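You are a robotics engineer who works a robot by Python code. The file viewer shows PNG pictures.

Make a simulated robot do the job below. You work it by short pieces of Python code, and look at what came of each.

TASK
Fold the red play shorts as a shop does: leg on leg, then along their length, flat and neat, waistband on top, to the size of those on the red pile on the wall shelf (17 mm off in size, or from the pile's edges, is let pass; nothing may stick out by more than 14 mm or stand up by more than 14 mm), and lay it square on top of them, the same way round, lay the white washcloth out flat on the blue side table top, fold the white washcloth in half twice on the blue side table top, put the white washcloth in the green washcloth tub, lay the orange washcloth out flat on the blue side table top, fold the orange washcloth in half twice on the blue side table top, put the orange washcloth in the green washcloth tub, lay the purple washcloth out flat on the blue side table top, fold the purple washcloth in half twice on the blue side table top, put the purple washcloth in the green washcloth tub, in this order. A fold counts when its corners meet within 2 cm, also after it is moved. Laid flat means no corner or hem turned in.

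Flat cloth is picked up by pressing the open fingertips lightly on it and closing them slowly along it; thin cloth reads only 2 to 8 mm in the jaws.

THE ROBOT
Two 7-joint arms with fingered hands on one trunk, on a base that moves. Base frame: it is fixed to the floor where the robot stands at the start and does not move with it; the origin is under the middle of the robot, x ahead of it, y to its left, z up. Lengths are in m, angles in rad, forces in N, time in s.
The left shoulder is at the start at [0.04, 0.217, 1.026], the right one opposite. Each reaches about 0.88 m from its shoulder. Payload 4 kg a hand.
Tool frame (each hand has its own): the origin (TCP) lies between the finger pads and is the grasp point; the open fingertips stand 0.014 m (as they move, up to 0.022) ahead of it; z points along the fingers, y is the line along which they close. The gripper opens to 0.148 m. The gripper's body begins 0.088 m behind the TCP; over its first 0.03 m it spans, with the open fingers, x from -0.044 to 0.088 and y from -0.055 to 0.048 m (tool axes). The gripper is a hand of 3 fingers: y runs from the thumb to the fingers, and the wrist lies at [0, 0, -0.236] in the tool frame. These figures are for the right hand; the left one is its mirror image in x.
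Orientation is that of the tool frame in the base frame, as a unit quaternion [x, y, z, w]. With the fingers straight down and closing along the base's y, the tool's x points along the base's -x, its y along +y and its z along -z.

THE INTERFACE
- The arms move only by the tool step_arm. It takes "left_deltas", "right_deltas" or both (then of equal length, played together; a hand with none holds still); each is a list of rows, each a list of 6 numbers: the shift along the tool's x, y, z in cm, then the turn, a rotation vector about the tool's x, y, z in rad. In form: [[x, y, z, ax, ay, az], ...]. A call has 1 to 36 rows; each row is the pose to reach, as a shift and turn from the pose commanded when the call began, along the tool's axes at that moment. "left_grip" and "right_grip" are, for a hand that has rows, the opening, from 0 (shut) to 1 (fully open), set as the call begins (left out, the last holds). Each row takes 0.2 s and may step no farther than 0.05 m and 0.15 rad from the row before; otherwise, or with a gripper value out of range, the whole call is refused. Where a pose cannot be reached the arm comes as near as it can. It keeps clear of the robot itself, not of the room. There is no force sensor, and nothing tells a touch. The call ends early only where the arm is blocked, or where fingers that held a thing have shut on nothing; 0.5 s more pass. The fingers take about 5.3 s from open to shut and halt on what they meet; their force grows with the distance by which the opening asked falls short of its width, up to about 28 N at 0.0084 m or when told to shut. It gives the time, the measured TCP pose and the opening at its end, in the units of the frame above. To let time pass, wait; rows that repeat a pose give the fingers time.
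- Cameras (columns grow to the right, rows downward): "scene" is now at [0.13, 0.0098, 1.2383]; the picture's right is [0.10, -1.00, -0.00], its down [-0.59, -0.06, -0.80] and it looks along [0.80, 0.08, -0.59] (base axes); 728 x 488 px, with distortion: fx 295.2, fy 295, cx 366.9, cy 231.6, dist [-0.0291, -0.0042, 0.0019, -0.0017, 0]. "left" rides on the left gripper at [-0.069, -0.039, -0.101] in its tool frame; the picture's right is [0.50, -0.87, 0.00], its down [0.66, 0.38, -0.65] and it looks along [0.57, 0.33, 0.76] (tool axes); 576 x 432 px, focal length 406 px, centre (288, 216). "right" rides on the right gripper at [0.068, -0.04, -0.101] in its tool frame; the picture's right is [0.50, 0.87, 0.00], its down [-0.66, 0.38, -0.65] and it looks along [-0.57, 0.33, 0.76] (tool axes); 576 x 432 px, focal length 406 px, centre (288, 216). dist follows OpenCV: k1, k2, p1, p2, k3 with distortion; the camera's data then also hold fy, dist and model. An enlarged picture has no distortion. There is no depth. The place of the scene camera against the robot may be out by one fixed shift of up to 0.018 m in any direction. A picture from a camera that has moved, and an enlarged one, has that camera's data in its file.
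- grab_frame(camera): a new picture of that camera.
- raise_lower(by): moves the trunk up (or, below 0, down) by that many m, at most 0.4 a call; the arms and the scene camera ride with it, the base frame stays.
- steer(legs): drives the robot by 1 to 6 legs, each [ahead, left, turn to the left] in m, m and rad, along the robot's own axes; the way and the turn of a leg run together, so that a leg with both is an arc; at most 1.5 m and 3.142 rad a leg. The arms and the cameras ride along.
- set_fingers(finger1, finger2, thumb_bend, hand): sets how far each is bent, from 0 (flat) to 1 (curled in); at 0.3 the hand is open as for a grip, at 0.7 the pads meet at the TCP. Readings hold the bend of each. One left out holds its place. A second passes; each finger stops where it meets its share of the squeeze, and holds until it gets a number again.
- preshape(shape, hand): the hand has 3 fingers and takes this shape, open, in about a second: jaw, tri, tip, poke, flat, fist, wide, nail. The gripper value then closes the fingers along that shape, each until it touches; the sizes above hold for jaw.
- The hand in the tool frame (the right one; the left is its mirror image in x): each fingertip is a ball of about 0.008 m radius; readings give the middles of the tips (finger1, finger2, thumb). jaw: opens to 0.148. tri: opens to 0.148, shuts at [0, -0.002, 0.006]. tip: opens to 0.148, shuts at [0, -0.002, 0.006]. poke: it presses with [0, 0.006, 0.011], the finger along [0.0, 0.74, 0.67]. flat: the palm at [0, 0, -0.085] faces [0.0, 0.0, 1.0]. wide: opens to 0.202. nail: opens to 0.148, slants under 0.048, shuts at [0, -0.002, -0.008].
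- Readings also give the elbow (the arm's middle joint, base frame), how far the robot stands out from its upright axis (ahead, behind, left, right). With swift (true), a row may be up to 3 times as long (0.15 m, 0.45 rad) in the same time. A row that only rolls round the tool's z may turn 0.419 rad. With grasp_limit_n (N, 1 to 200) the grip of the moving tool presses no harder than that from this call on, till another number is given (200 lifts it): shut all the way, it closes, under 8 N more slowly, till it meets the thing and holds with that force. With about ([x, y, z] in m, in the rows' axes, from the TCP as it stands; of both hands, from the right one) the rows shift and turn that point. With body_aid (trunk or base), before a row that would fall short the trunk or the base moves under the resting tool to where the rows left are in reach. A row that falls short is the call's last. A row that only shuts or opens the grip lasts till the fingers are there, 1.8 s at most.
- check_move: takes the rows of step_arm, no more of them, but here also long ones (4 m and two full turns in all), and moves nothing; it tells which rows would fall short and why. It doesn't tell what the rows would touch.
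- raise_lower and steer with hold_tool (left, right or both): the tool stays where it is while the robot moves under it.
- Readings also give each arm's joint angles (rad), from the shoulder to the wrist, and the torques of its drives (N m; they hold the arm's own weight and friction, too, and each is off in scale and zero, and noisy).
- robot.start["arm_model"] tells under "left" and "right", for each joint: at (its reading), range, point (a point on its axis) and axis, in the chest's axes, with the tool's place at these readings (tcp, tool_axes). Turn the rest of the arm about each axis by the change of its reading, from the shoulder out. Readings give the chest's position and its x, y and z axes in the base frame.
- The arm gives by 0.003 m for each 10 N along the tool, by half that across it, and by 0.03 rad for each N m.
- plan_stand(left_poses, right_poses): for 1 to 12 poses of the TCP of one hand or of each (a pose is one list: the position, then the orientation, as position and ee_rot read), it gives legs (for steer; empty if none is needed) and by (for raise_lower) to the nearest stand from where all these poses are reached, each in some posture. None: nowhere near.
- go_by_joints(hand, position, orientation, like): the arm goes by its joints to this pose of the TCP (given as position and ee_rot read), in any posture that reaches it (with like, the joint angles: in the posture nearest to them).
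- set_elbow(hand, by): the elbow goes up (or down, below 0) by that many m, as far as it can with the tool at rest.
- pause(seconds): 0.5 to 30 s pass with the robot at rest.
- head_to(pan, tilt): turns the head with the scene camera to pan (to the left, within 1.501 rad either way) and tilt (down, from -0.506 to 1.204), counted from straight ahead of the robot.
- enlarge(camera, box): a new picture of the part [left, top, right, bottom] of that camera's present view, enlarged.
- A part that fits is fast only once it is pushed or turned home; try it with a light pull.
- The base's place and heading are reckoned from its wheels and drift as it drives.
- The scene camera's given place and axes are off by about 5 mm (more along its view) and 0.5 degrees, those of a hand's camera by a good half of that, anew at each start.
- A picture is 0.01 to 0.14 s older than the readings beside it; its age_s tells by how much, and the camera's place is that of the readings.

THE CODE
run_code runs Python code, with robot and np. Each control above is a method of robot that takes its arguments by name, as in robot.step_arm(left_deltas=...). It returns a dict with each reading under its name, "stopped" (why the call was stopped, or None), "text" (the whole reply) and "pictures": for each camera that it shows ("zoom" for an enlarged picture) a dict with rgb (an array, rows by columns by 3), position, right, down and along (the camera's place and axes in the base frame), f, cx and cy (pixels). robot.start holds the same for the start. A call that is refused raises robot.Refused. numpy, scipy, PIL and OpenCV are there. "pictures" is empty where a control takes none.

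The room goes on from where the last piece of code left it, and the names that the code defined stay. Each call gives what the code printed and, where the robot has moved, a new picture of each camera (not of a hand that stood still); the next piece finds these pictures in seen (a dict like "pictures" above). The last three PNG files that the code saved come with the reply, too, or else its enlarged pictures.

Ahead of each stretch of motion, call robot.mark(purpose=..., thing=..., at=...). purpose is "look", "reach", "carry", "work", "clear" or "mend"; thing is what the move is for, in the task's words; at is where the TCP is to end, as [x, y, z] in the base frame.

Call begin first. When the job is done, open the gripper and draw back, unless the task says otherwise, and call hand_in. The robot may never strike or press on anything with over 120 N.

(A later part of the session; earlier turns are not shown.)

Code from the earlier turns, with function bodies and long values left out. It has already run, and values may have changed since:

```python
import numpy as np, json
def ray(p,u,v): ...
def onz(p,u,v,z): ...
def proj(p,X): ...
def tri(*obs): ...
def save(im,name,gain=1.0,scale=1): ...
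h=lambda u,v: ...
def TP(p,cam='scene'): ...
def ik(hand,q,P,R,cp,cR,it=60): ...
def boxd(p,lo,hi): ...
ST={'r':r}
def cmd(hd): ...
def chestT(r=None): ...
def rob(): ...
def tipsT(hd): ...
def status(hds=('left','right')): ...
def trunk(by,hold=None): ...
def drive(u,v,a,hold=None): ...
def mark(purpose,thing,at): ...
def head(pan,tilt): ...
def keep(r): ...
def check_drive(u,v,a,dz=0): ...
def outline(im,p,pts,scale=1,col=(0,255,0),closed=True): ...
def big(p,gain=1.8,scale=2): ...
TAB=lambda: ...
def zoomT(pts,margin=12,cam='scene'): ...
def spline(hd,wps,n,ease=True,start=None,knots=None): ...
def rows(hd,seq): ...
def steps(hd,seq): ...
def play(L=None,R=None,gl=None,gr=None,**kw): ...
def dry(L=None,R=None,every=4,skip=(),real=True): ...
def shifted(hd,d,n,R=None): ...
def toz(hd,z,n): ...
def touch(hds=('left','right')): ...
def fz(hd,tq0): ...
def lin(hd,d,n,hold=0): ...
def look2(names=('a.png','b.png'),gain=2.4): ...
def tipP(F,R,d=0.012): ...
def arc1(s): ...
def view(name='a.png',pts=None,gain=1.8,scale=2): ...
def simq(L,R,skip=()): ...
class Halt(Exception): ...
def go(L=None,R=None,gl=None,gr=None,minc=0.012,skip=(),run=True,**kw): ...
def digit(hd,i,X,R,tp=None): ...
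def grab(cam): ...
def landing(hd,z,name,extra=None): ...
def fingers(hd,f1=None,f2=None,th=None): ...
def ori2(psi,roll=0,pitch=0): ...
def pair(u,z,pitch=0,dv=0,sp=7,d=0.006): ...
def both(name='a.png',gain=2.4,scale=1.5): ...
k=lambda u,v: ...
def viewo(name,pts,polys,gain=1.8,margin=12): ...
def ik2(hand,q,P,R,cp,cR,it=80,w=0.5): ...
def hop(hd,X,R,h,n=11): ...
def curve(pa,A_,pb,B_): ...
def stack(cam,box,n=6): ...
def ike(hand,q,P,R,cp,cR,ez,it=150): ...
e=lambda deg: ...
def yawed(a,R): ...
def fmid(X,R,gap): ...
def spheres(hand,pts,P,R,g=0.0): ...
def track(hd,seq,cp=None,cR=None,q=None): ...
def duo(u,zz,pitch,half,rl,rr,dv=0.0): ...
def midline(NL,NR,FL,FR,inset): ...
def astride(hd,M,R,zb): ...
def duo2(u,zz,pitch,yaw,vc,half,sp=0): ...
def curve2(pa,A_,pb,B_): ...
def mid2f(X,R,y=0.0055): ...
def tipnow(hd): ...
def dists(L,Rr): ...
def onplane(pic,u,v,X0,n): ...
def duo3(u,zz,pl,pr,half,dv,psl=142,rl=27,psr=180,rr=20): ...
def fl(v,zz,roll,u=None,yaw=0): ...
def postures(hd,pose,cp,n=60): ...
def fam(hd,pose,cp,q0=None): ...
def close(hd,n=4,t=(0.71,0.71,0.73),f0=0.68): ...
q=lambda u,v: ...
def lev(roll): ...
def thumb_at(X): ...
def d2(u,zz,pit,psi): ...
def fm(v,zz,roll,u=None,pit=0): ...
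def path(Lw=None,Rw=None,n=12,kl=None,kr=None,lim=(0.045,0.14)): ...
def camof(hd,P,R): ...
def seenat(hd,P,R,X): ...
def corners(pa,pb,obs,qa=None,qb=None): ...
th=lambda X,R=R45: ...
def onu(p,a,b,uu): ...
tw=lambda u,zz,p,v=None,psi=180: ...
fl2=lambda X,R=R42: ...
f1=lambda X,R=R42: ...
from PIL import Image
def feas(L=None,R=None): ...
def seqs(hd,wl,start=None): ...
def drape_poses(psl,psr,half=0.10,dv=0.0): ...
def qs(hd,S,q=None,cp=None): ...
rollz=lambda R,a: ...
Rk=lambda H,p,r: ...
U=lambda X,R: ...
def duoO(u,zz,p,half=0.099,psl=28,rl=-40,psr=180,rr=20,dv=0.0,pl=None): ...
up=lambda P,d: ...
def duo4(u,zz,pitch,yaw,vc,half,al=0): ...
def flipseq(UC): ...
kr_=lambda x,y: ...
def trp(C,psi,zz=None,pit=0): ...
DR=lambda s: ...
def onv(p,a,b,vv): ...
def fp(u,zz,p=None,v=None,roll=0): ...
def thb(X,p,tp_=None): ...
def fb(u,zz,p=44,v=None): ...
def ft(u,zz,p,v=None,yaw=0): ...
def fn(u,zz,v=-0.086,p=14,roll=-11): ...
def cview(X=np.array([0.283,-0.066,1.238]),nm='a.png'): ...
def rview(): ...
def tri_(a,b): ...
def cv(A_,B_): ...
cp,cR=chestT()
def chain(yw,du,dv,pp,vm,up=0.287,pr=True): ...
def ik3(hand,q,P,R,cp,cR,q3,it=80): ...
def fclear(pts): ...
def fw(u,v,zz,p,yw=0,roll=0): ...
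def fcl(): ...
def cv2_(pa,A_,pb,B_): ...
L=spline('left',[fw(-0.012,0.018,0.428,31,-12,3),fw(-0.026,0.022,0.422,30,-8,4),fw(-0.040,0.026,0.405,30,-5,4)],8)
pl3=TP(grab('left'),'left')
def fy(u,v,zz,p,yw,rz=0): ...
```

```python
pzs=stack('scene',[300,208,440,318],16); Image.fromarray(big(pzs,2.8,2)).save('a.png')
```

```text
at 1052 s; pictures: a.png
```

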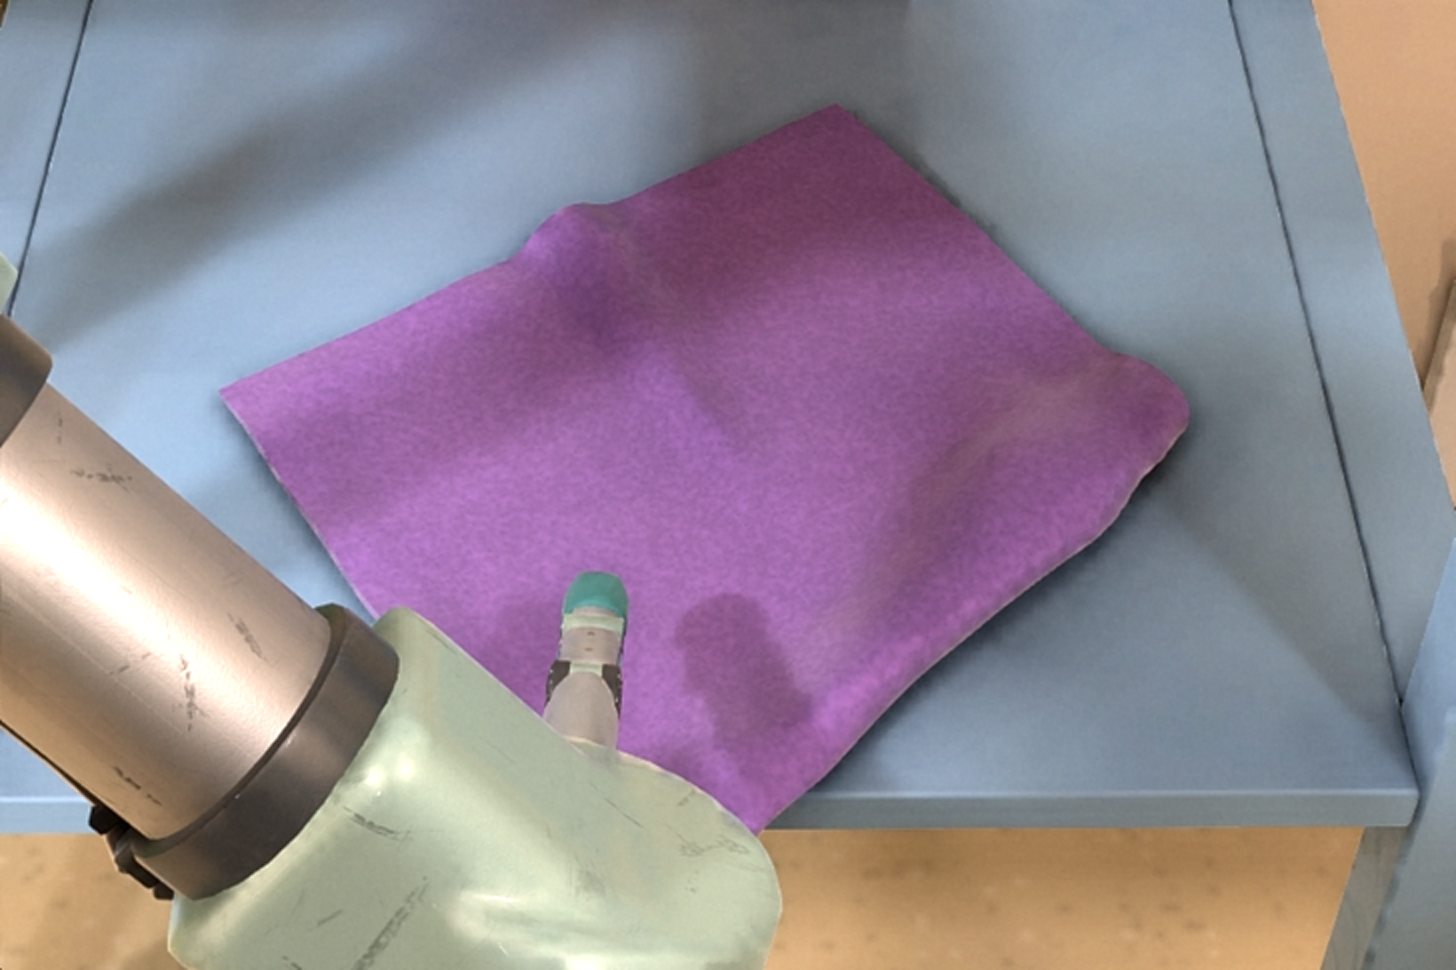

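```python
PC=onz(pzs,*h(220,390),0.424); PD=onz(pzs,*h(836,104),0.424); PB=onz(pzs,*h(1188,420),0.432); Ph=onz(pzs,*h(378,618),0.424)
print(np.round([PC,PD,PB,Ph],4),np.linalg.norm(PC-PD),np.degrees(np.arctan2(*(PD-PC)[[1,0]])),np.degrees(np.arctan2(*(PC-Ph)[[1,0]])))
print('hem at edge',[np.round(onz(pl3,*h(*x),0.422),4) for x in[(760,5),(708,125),(665,210)]])
qL=np.array(ST['r']['left_joint angles']); qR=np.array(ST['r']['right_joint angles'])
for bu in(-0.62,-0.66,-0.70):
    c=np.array([bu+0.004,0,0.83]); out=[]
    for p in(40,45,50,55,60):
        for yw in(0,15):
            Pp=fw(-0.002,0.10,0.398,p,yw); q_,er,pts=ik('left',qL,*Pp,c,cR,it=150); out.append((p,yw,round(er,3),round(q_[4],2)))
    Pp=fw(0.135,0.09,0.431,52,0); q_,er,pts=ik('left',qL,*Pp,c,cR,it=150)
    print(bu,[tuple(float(x) for x in o) for o in out],'press',round(er,3),np.round(q_,2),round(fclear(pts),3))
```

```text
[[ 0.1634  0.142   0.424 ]
 [ 0.3019 -0.0622  0.424 ]
 [ 0.1418 -0.1658  0.432 ]
 [ 0.0717  0.0832  0.424 ]] 0.24673970068431056 -55.86504088978904 32.667736029955364
hem at edge [array([0.0184, 0.0508, 0.422 ]), array([0.0031, 0.0431, 0.422 ]), array([-0.0091,  0.0381,  0.422 ])]
-0.62 [(40.0, 0.0, 0.002, -2.83), (40.0, 15.0, 0.0, -2.76), (45.0, 0.0, 0.053, -2.83), (45.0, 15.0, 0.0, -2.83), (50.0, 0.0, 0.098, -2.83), (50.0, 15.0, 0.028, -2.83), (55.0, 0.0, 0.137, -2.83), (55.0, 15.0, 0.064, -2.83), (60.0, 0.0, 0.172, -2.83), (60.0, 15.0, 0.096, -2.83)] press 0.0 [ 1.41  0.11 -2.27  0.98 -2.79  0.74  1.67] 0.062
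-0.66 [(40.0, 0.0, 0.0, -2.73), (40.0, 15.0, 0.0, -2.65), (45.0, 0.0, 0.017, -2.83), (45.0, 15.0, 0.0, -2.8), (50.0, 0.0, 0.071, -2.83), (50.0, 15.0, 0.0, -2.83), (55.0, 0.0, 0.116, -2.83), (55.0, 15.0, 0.038, -2.83), (60.0, 0.0, 0.155, -2.83), (60.0, 15.0, 0.075, -2.83)] press 0.0 [ 1.32 -0.   -2.24  0.59 -2.47  0.53  1.4 ] 0.065
-0.7 [(40.0, 0.0, 0.0, -2.55), (40.0, 15.0, 0.0, -2.51), (45.0, 0.0, 0.0, -2.78), (45.0, 15.0, 0.0, -2.68), (50.0, 0.0, 0.033, -2.83), (50.0, 15.0, 0.0, -2.82), (55.0, 0.0, 0.088, -2.83), (55.0, 15.0, 0.004, -2.83), (60.0, 0.0, 0.134, -2.83), (60.0, 15.0, 0.047, -2.83)] press 0.024 [ 1.27 -0.12 -2.54  0.26 -1.69  0.33  1.  ] 0.072
at 1052 s; pictures: none, as the robot has not moved
```

```python
LV=fw(-0.055,0.17,0.48,14,0,-14)
for yw,p in[(-20,50),(-25,52),(-20,46),(-15,45)]:
    Rw=[fw(-0.085,-0.17,0.68,24,0,6),fw(-0.07,-0.04,0.50,32,yw*0.6),fw(-0.062,0.035,0.385,p-4,yw)]
    L,R=path([fw(-0.055,0.09,0.44,24,0,-4),LV],Rw,22,kl=[0.3,0.6] and [0.45,1])
    L=spline('left',[fw(-0.055,0.09,0.44,24,0,-4),LV],13); L+=[L[-1]]*(len(R)-len(L))
    R2=R+spline('right',[fw(-0.04,0.03,0.365,p,yw),fw(0.0,0.018,0.365,p,yw),fw(0.0,0.018,0.428,p,yw)],12,start=R[-1])
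    print(yw,p,feas(L+[L[-1]]*12,R2),simq(L,R2,('low',)),np.round(qs('right',R2)[-1],2))
print(seenat('left',*LV,np.array([-0.015,0.025,0.40])))
```

```text
-20 50 ok ((0.029, 'legL', 18, 'left', 10), (0.046, 15, 12, 32), np.float64(0.0002)) [ 1.56 -0.29 -2.46  1.61 -2.77  1.67  2.12  0.  ]
-25 52 ok ((0.029, 'legL', 18, 'left', 10), (0.033, 15, 12, 32), np.float64(0.0064)) [ 1.52 -0.31 -2.43  1.54 -2.77  1.77  2.08  0.  ]
-20 46 ok ((0.029, 'legL', 18, 'left', 10), (0.043, 15, 12, 31), np.float64(0.0002)) [ 1.55 -0.22 -2.38  1.61 -2.76  1.65  2.05  0.  ]
-15 45 ok ((0.029, 'legL', 18, 'left', 10), (0.056, 15, 12, 31), np.float64(0.0002)) [ 1.59 -0.22 -2.43  1.67 -2.75  1.54  2.1   0.  ]
(array([-0.031,  0.262,  0.576]), array([388., 197.]))
at 1052 s; pictures: scene
```

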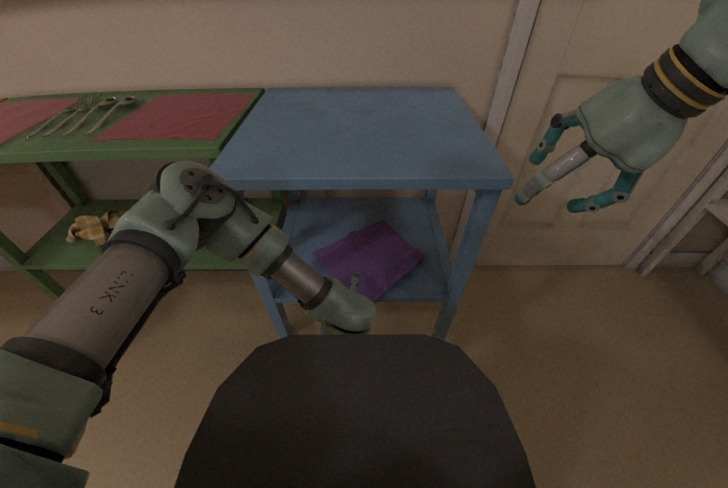

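```python
mark('reach','purple washcloth',[0.0,0.018,0.435])
LV=fw(-0.075,0.16,0.465,14,0,-14); yw,p=-20,49
R=spline('right',[fw(-0.09,-0.17,0.68,24,0,6),fw(-0.075,-0.04,0.50,32,yw*0.6),fw(-0.066,0.035,0.385,p-4,yw)],23)
L=spline('left',[fw(-0.06,0.09,0.44,24,0,-4),LV],13); L+=[L[-1]]*10
go(L,R,skip=('low',))
fingers('right',0.685,0.685,0.15); status(); print(tipsT('right'))
pl=TP(grab('left'),'left'); pr=TP(grab('right'),'right'); both('a.png',2.6)
```

```text
plan: rows 23 room (0.045, 'legL', 18, 'left', 10) arms (0.048, 17, 15, 22) ik 0.0002
left tcp [-0.0701  0.162   0.4703] err mm [ 0.5  0.6 -1.8] rot 0.002 gap 0.0889 bend [0.69, 0.69, 0.24] 
   q [1.66, 0.749, -2.197, 2.112, -2.349, 0.922, 1.306] elb [-0.197  0.45   0.838] (0.045, 'legL', 18)
right tcp [-0.0657  0.0338  0.3923] err mm [ 0.3 -1.2 -1.2] rot 0.007 gap 0.0816 bend [0.68, 0.68, 0.33] 
   q [1.426, -0.291, -2.403, 1.672, -2.871, 1.799, 2.121] elb [-0.144 -0.09   0.759] (0.084, 'top', 4)
arms 0.050 t 1058.6 chest z 0.8299 robot [-0.5207 -0.0005 -0.002 ] stopped None
[[-0.0691  0.0238  0.3833]
 [-0.0623  0.0434  0.3837]
 [-0.0041  0.012   0.4538]]
at 1059 s; pictures: scene, right, left, a.png
```

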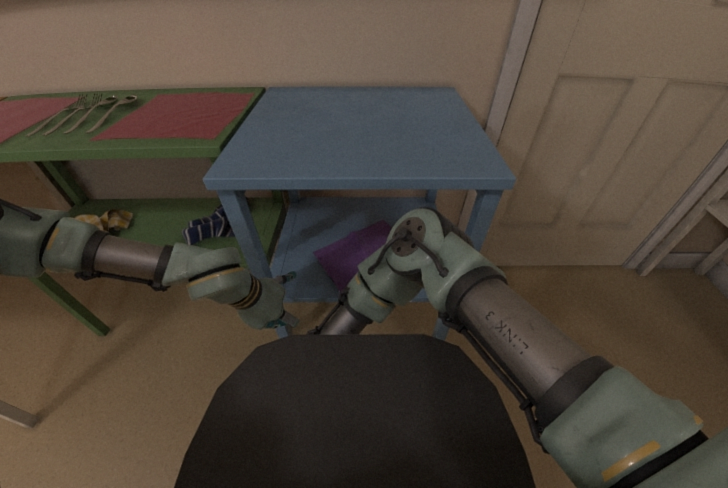

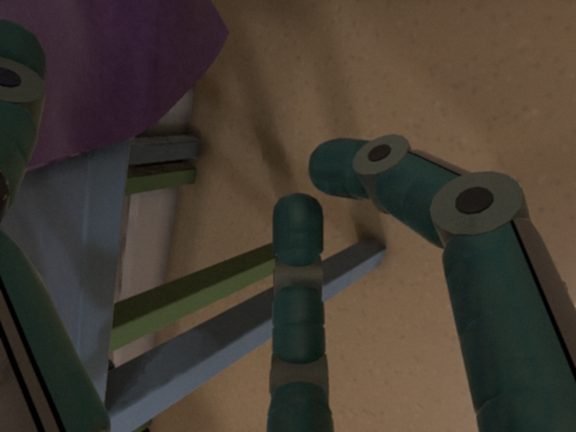

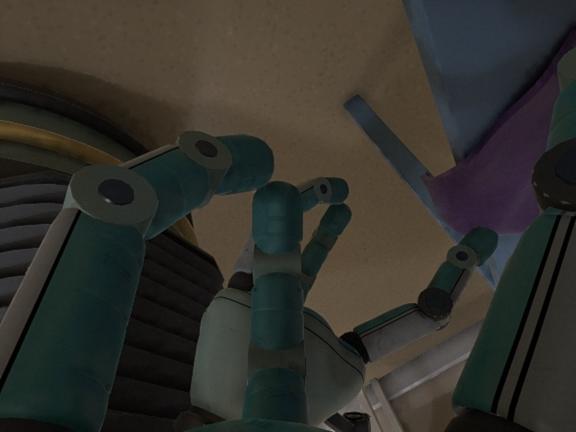

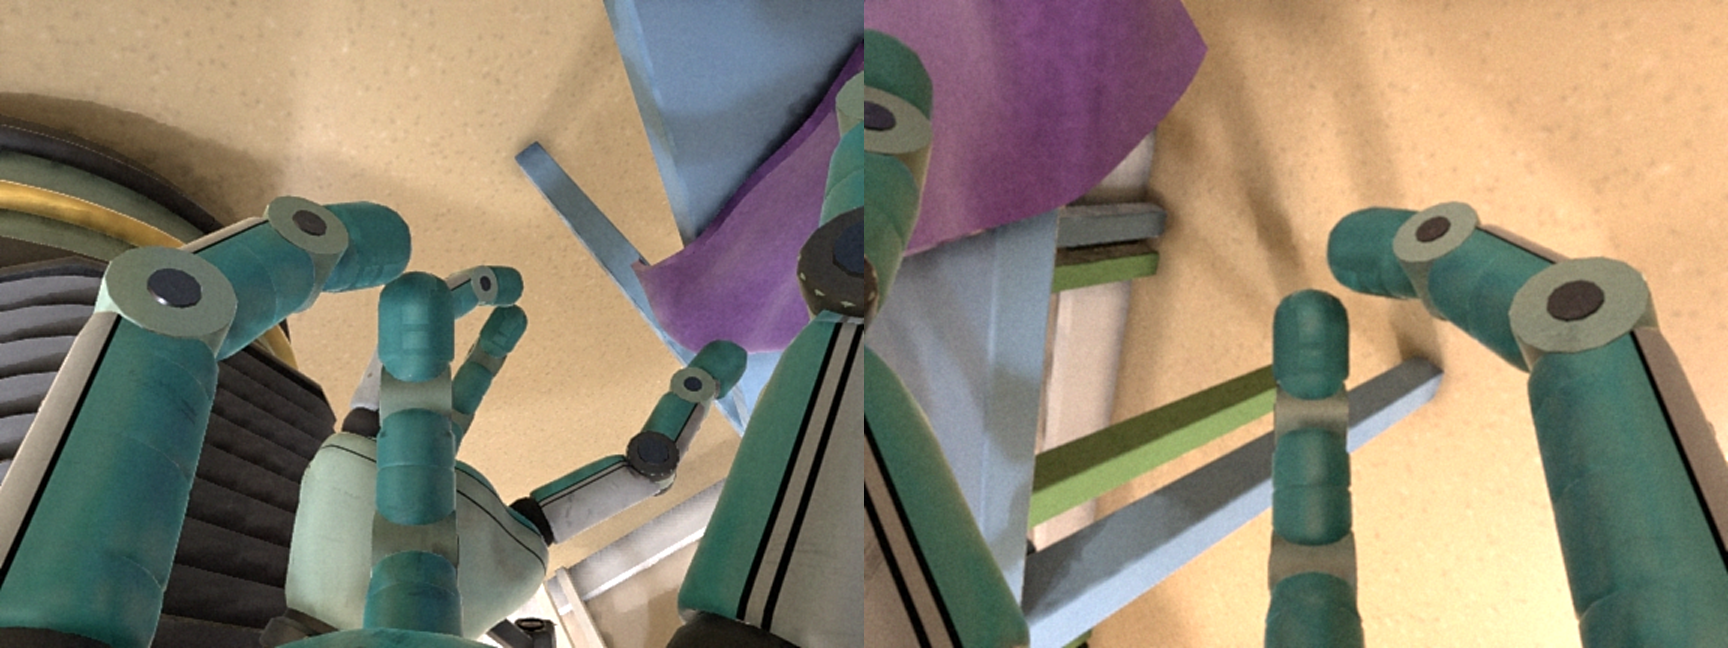

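```python
pzl=stack('left',[390,120,550,240],5); pzr=stack('right',[0,0,260,195],5)
save(np.concatenate([big(pzl,3.2,1.5),big(pzr,2.8,1.5)],1),'a.png')
print(tri((pl,*k(637,263)),(pr,*kr_(1207,46))))
r=keep(robot.grab_frame(camera='scene')); print(r['right_bend'] if 'right_bend' in r else list(r))
```

```text
(array([-0.0015, -0.0041,  0.3751]), [0.0019, 0.0019])
['stopped', 'text', 'taken', 'pictures']
at 1059 s; pictures: a.png
```

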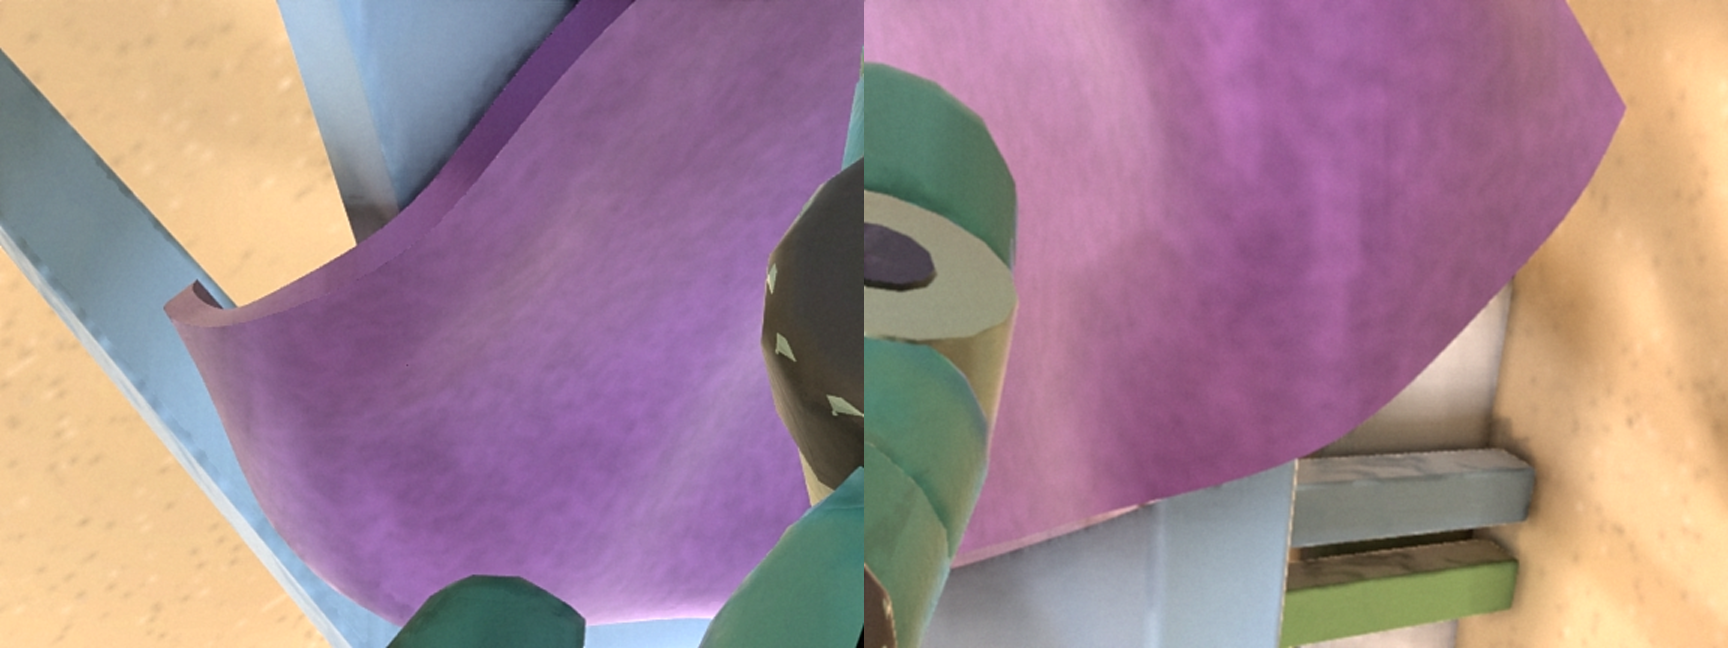

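```python
print(list(ST['r'])[:6])
fingers('right',0.685,0.685,0.22); tp=np.array(ST['r']['right_fingertips'][2]); print(tp,ST['r']['right_bend'])
def thr(X,p,yw): return digit('right',2,X,yawed(yw,ori2(180,0,p)),tp)
R=spline('right',[thr([0.012,0.003,0.448],42,-18),thr([0.028,-0.002,0.441],41,-17),thr([0.030,-0.003,0.429],41,-17)],7)
R+=spline('right',[thr([0.056,-0.009,0.429],42,-17)],6,start=R[-1])
print([np.round(s[0]+s[1]@np.array([0,0.006,0.006]),3).tolist() for s in R]); print(feas(None,R))
```

```text
['stopped', 'text', 'time', 'left_position', 'left_ee_rot', 'left_finger_gap']
[-0.0002 -0.0963  0.0003] [0.68, 0.68, 0.27]
[[-0.065, 0.033, 0.383], [-0.061, 0.029, 0.379], [-0.056, 0.024, 0.375], [-0.047, 0.021, 0.372], [-0.042, 0.019, 0.368], [-0.04, 0.018, 0.361], [-0.04, 0.018, 0.358], [-0.038, 0.018, 0.357], [-0.033, 0.017, 0.357], [-0.027, 0.015, 0.357], [-0.021, 0.014, 0.357], [-0.015, 0.012, 0.356], [-0.013, 0.012, 0.356]]
ok
at 1060 s; pictures: scene, right
```

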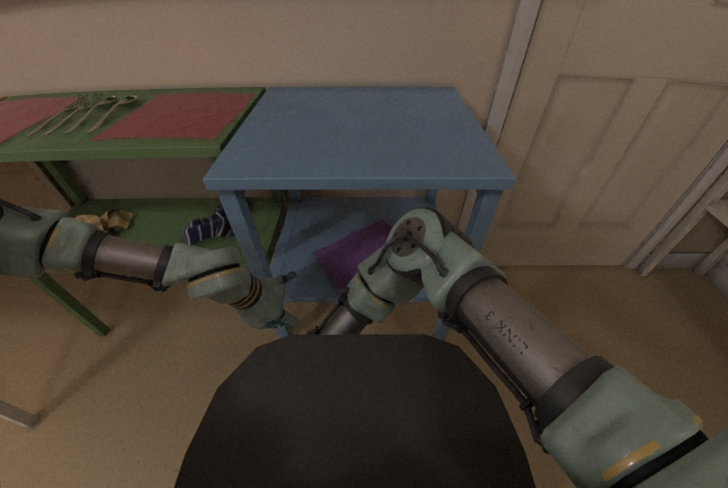

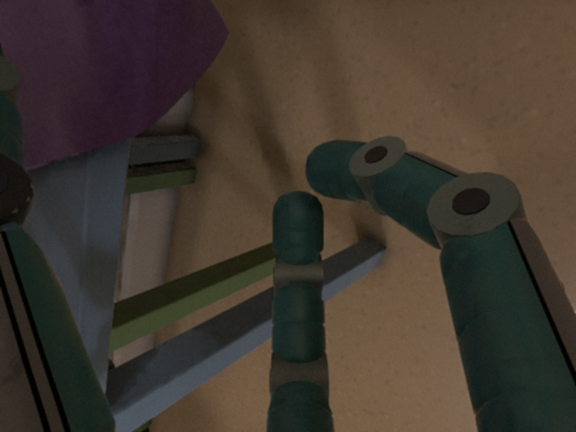

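```python
go(None,R,skip=('low',)); touch(('right',)); print(tipsT('right'))
pl=TP(grab('left'),'left'); pr=TP(grab('right'),'right'); both('a.png',2.6)
```

```text
plan: rows 13 room (0.045, 'legL', 18, 'left', 0) arms (0.046, 15, 12, 12) ik 0.0002
  right zc 0.3648 err [ 0.5 -0.9 -0.6] rot [-0.004 -0.001 -0.002] tips z [0.3553 0.3556 0.4298] gap 0.0887 tq [19.21, -0.34, 6.32, -0.41, -0.14]
[[-0.0155  0.0009  0.3553]
 [-0.0096  0.0207  0.3556]
 [ 0.0572 -0.0095  0.4298]]
at 1063 s; pictures: scene, right, a.png
```

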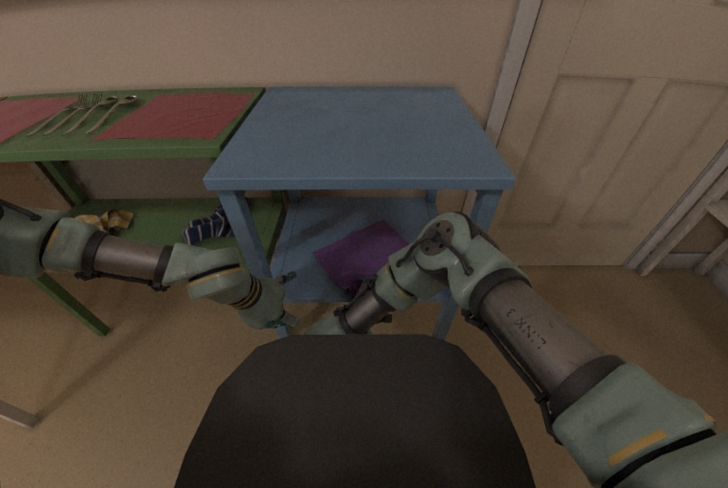

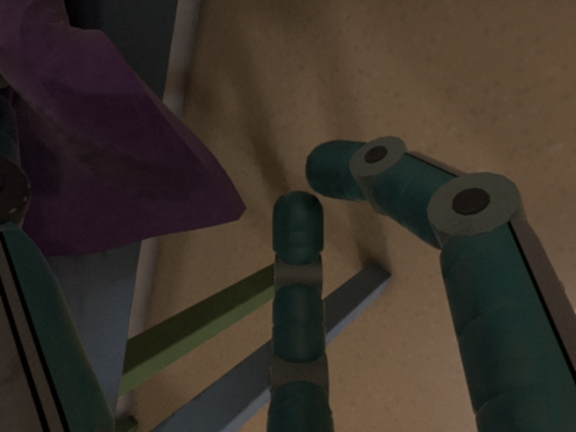

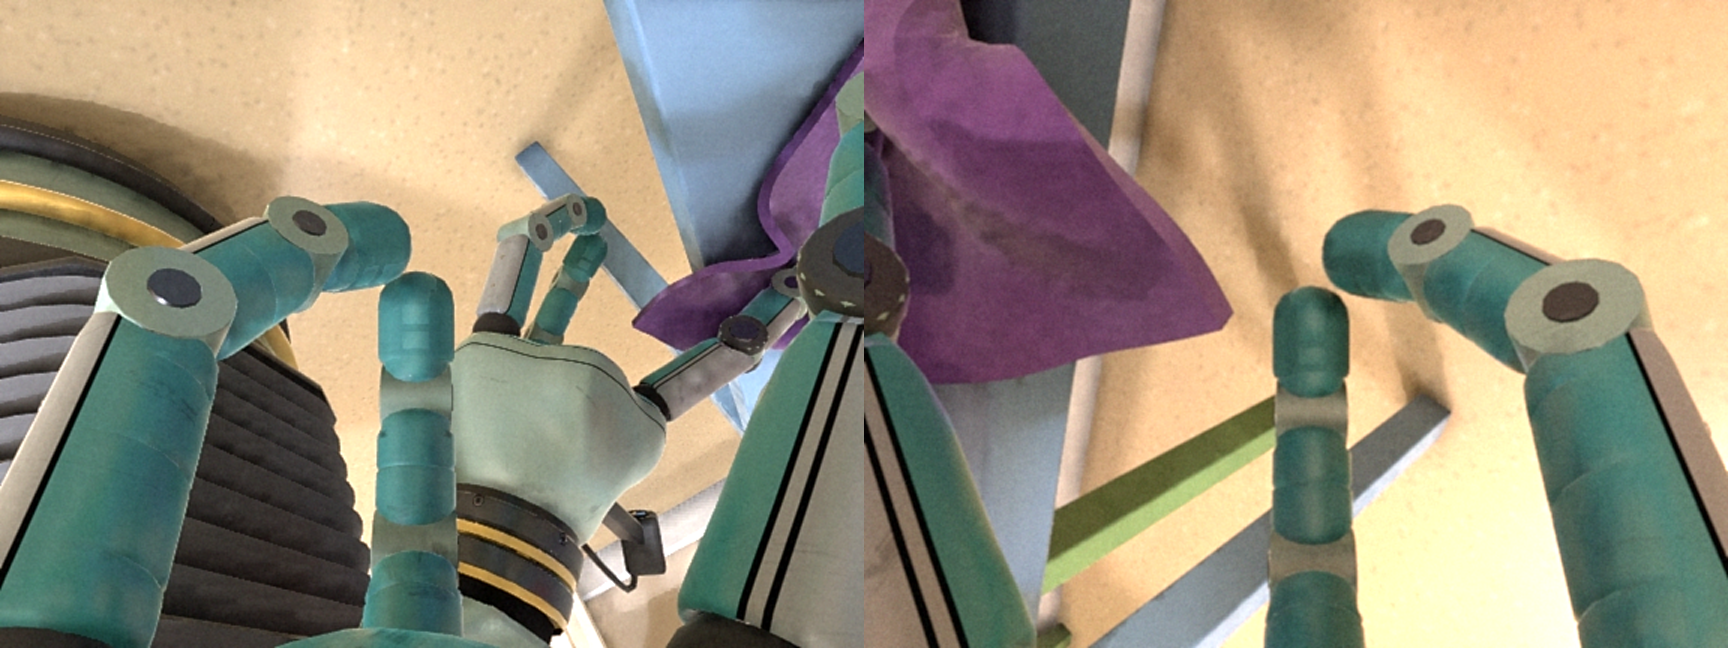

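```python
pzl=stack('left',[400,130,560,250],5); pzr=stack('right',[20,60,280,255],5)
save(np.concatenate([big(pzl,3.4,1.5),big(pzr,3.0,1.5)],1),'a.png')
print(tri((pl,*k(633,323)),(pr,*kr_(1231,318))))
```

```text
(array([-0.0221, -0.    ,  0.4063]), [0.0016, 0.0016])
at 1063 s; pictures: a.png
```

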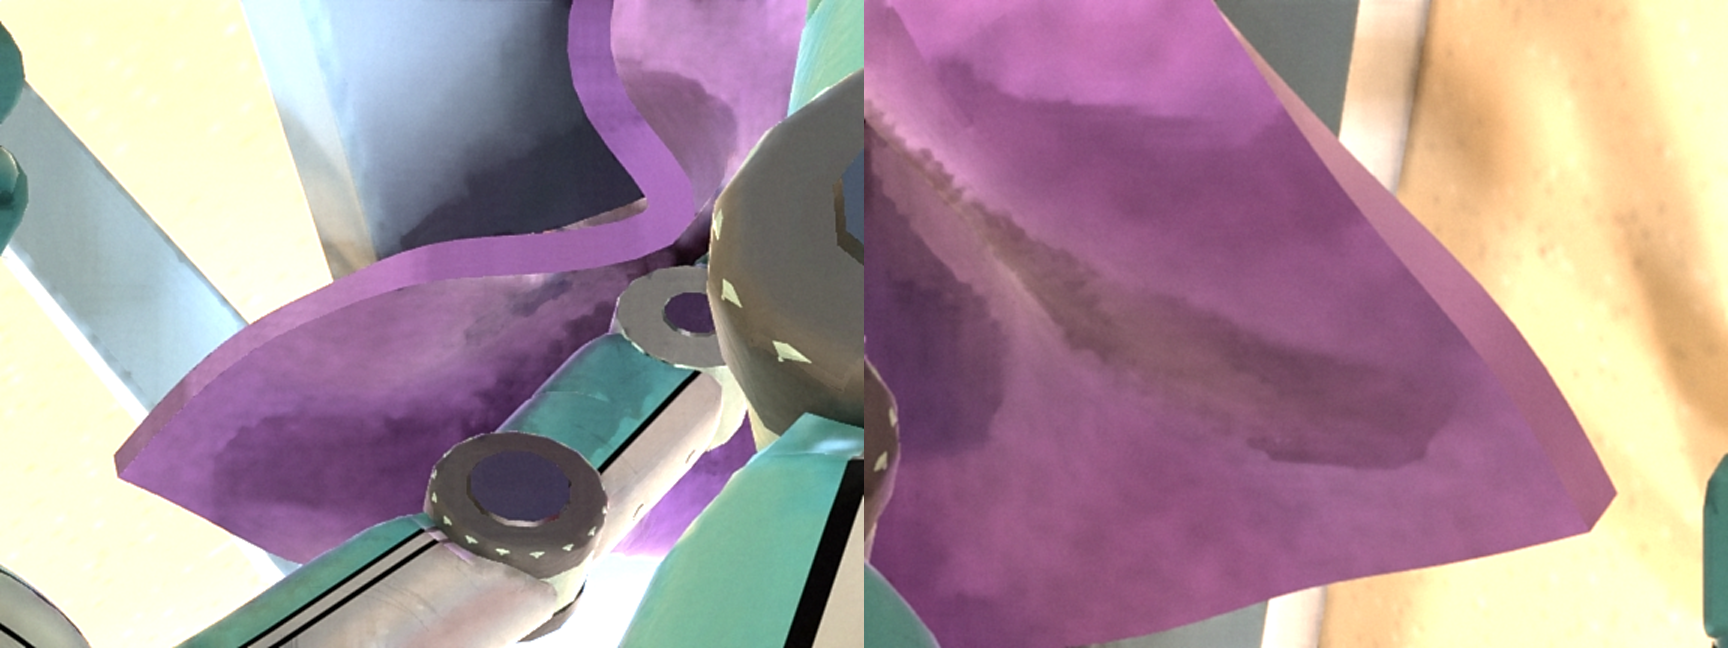

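```python
R=spline('right',[fw(-0.011,0.009,0.366,43,-17),fw(0.0,0.002,0.380,47,-18)],6)
go(None,R,skip=('low',)); touch(('right',)); print(tipsT('right'))
pl=TP(grab('left'),'left'); pr=TP(grab('right'),'right'); both('a.png',2.6)
```

```text
plan: rows 6 room (0.045, 'legL', 18, 'left', 0) arms (0.046, 15, 12, 0) ik 0.0002
  right zc 0.3885 err [ 0.6 -1.  -1.3] rot [-0.     0.003 -0.002] tips z [0.3782 0.3786 0.4568] gap 0.0871 tq [20.27, 0.53, 5.82, -0.6, -0.29]
[[-0.0025 -0.009   0.3782]
 [ 0.0037  0.0107  0.3786]
 [ 0.0627 -0.0192  0.4568]]
at 1064 s; pictures: scene, right, a.png
```

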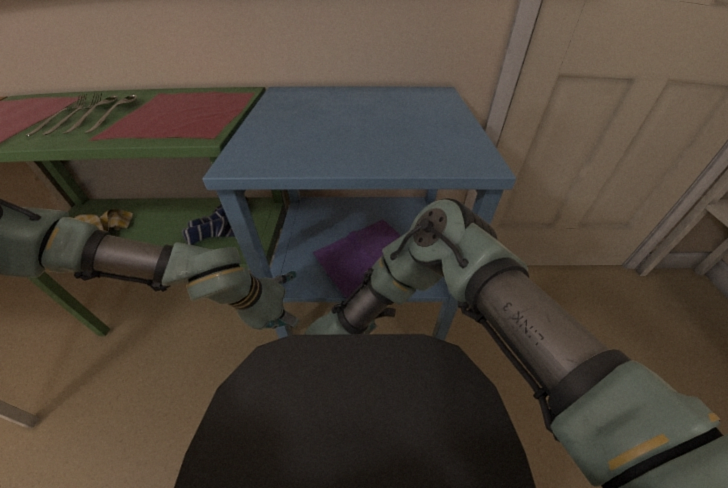

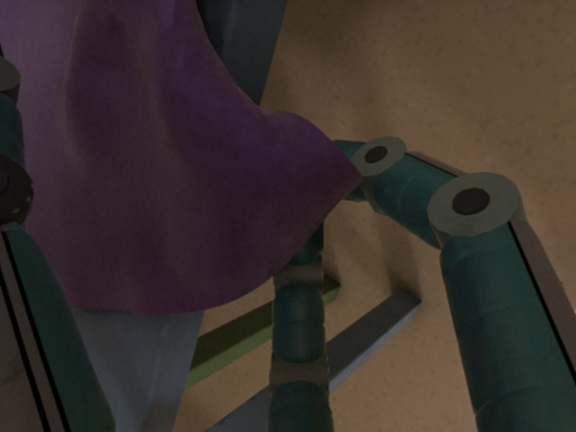

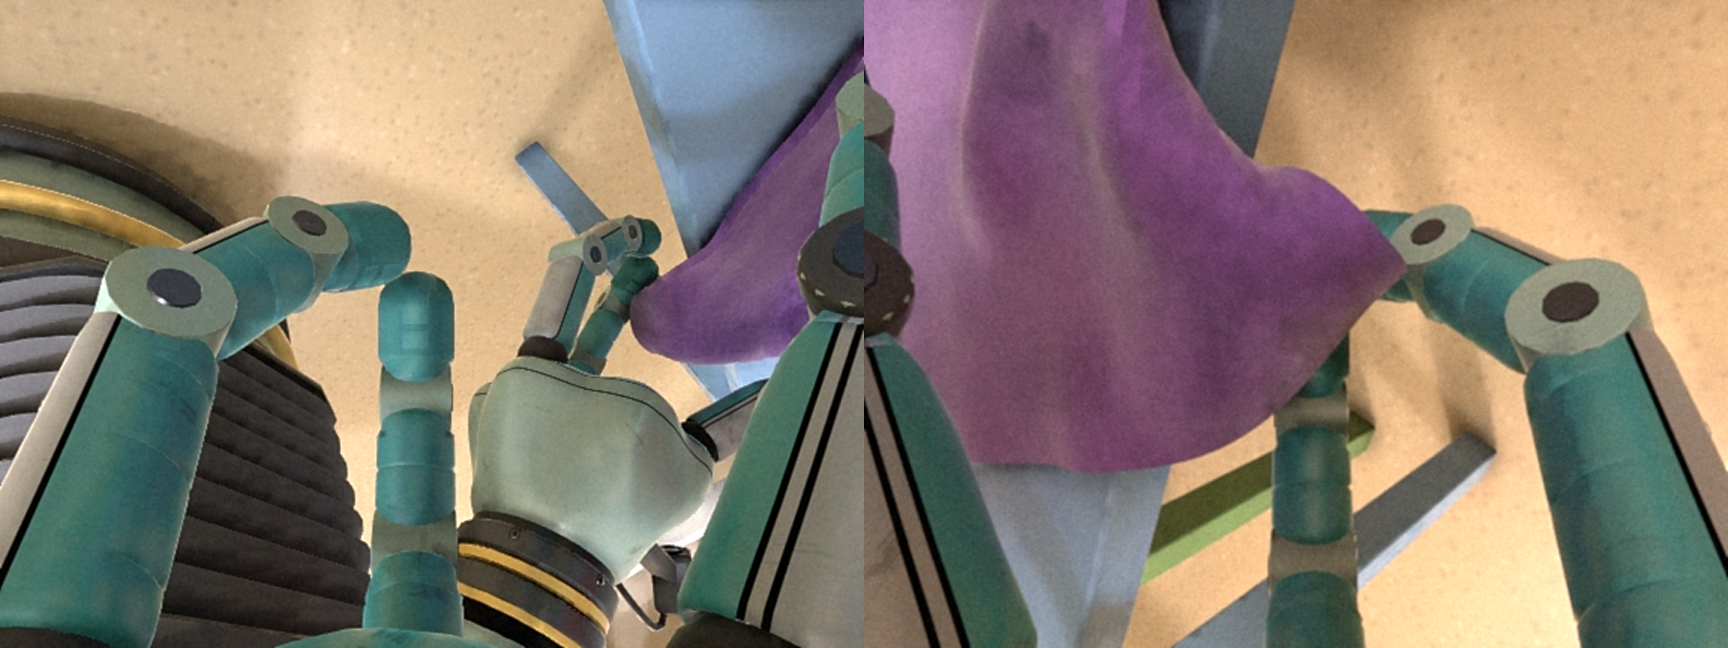

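```python
pzl=stack('left',[350,130,510,250],5); pzr=stack('right',[200,70,440,250],5)
save(np.concatenate([big(pzl,3.4,1.5),big(pzr,3.0,1.5)],1),'a.png')
print(tri((pl,*k(634,292)),(pr,*kr_(1406,270))))
o,d=ray(pr,*kr_(1406,270)); 
for z in(0.385,0.39,0.395,0.40,0.405): X_=o+d*(z-o[2])/d[2]; print(np.round(X_,4),np.round(proj(pzl,[X_])[0]*1.5))
```

```text
(array([-0.0127, -0.0122,  0.3833]), [0.0037, 0.0037])
[-0.0175 -0.0128  0.385 ] [342. 384.]
[-0.0198 -0.0146  0.39  ] [350. 423.]
[-0.022  -0.0163  0.395 ] [358. 463.]
[-0.0243 -0.0181  0.4   ] [367. 502.]
[-0.0266 -0.0198  0.405 ] [375. 543.]
at 1064 s; pictures: a.png
```

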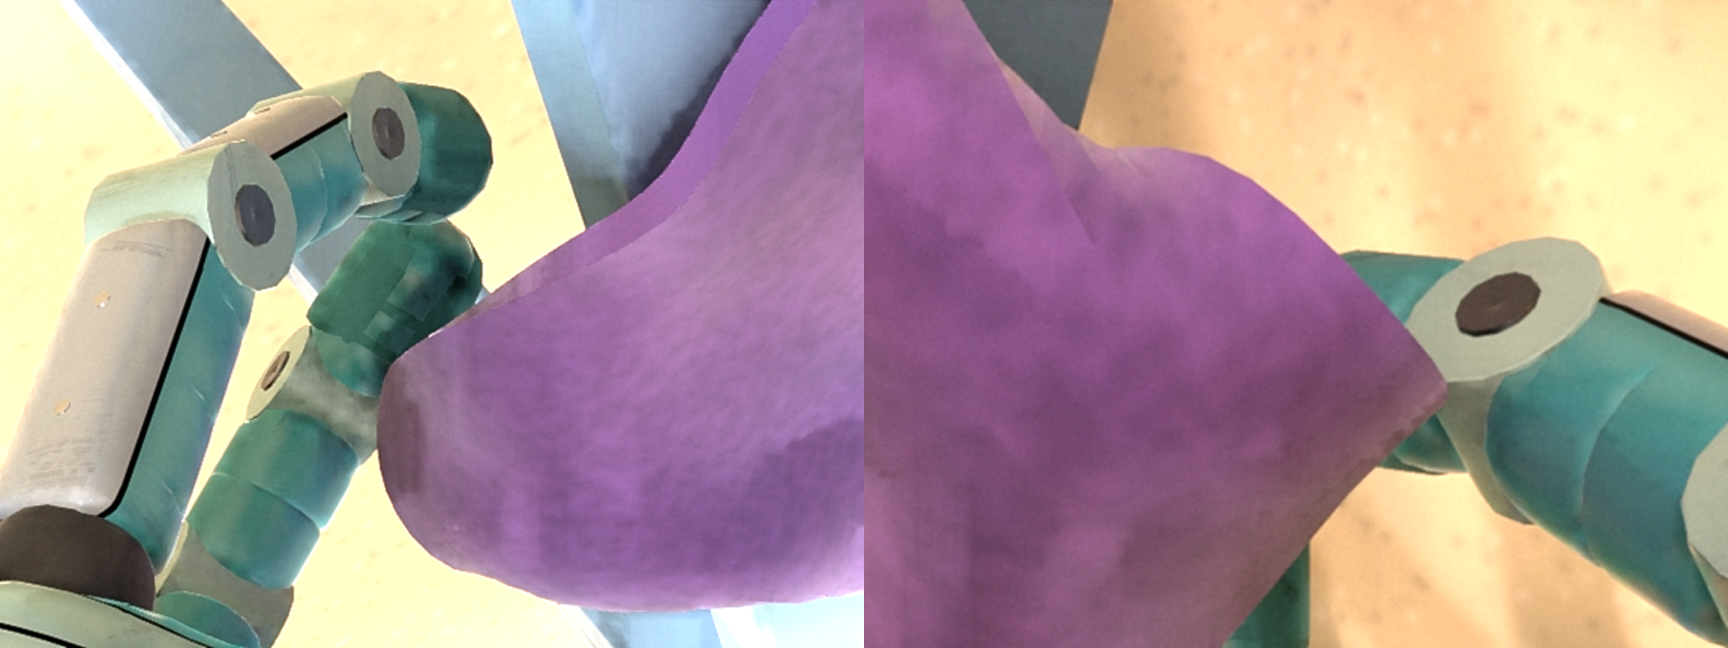

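```python
R=spline('right',[fw(0.001,-0.004,0.372,46,-16),fw(0.002,-0.013,0.374,44,-13),fw(0.0,-0.013,0.390,44,-13),fw(-0.006,-0.012,0.401,44,-13),fw(-0.013,-0.011,0.411,44,-13)],13)
go(None,R,skip=('low',)); touch(('right',)); print(tipsT('right'))
pl=TP(grab('left'),'left'); pr=TP(grab('right'),'right')
pzl=stack('left',[350,130,510,250],5); pzr=stack('right',[160,50,480,290],5)
save(np.concatenate([big(pzl,3.4,1.5),big(pzr,3.0,1.5)],1),'a.png')
```

```text
plan: rows 13 room (0.045, 'legL', 18, 'left', 0) arms (0.049, 15, 12, 0) ik 0.0035
  right zc 0.4195 err [ 0.5 -1.4 -1.6] rot [-0.005  0.005 -0.001] tips z [0.409  0.4092 0.4839] gap 0.0871 tq [21.07, 0.8, 5.49, -0.04, -0.24]
[[-0.0147 -0.0228  0.409 ]
 [-0.0102 -0.0026  0.4092]
 [ 0.0552 -0.0278  0.4839]]
at 1067 s; pictures: scene, right, a.png
```

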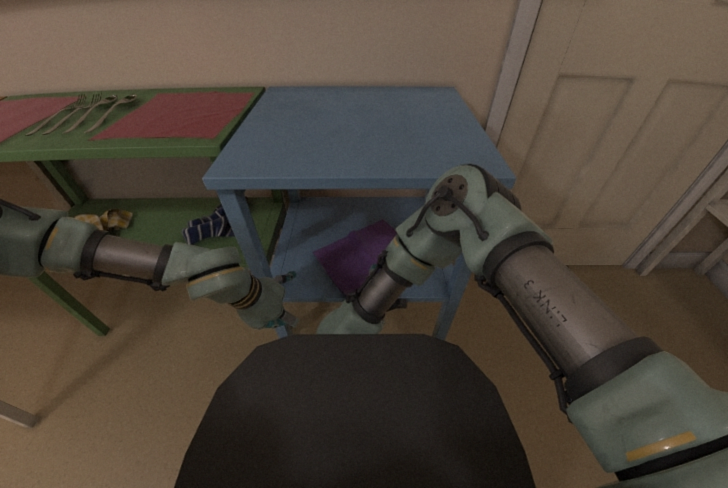

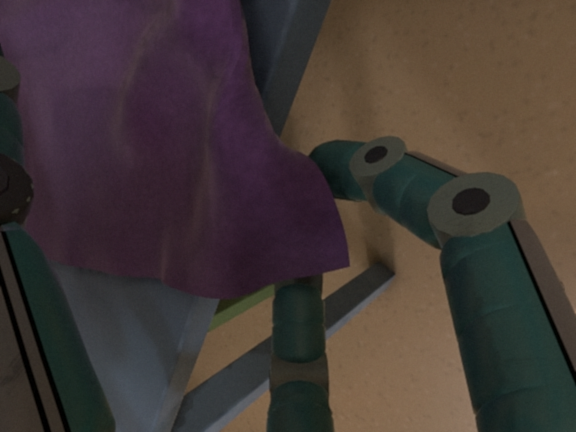

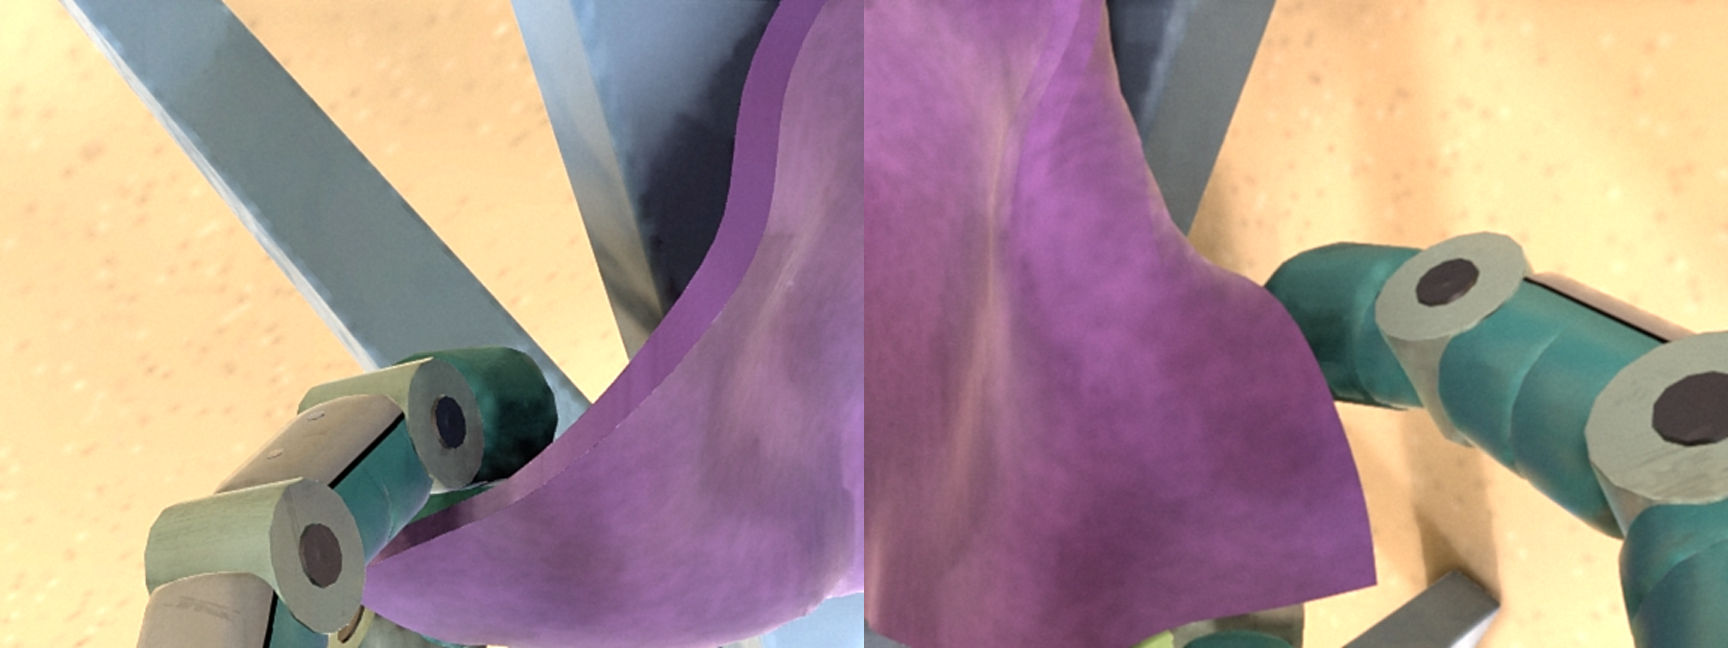

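```python
R=spline('right',[fw(-0.013,-0.0115,0.426,44,-13)],3)
go(None,R,skip=('low',))
fingers('right',0.685,0.685,0.45); fingers('right',0.685,0.685,0.6); fingers('right',0.70,0.70,0.73)
print(ST['r']['right_finger_gap'],ST['r']['right_bend'],tipsT('right'))
pzr=stack('right',[160,50,480,290],5)
save(np.concatenate([big(grab('left'),2.6,1.5),big(pzr,3.0,1.5)],1),'a.png')
```

```text
plan: rows 3 room (0.045, 'legL', 18, 'left', 0) arms (0.076, 15, 12, 0) ik 0.0002
0.0044 [0.69, 0.69, 0.7] [[-0.0142 -0.0189  0.4228]
 [-0.0119 -0.0062  0.4242]
 [-0.0001 -0.016   0.435 ]]
at 1071 s; pictures: scene, right, a.png
```

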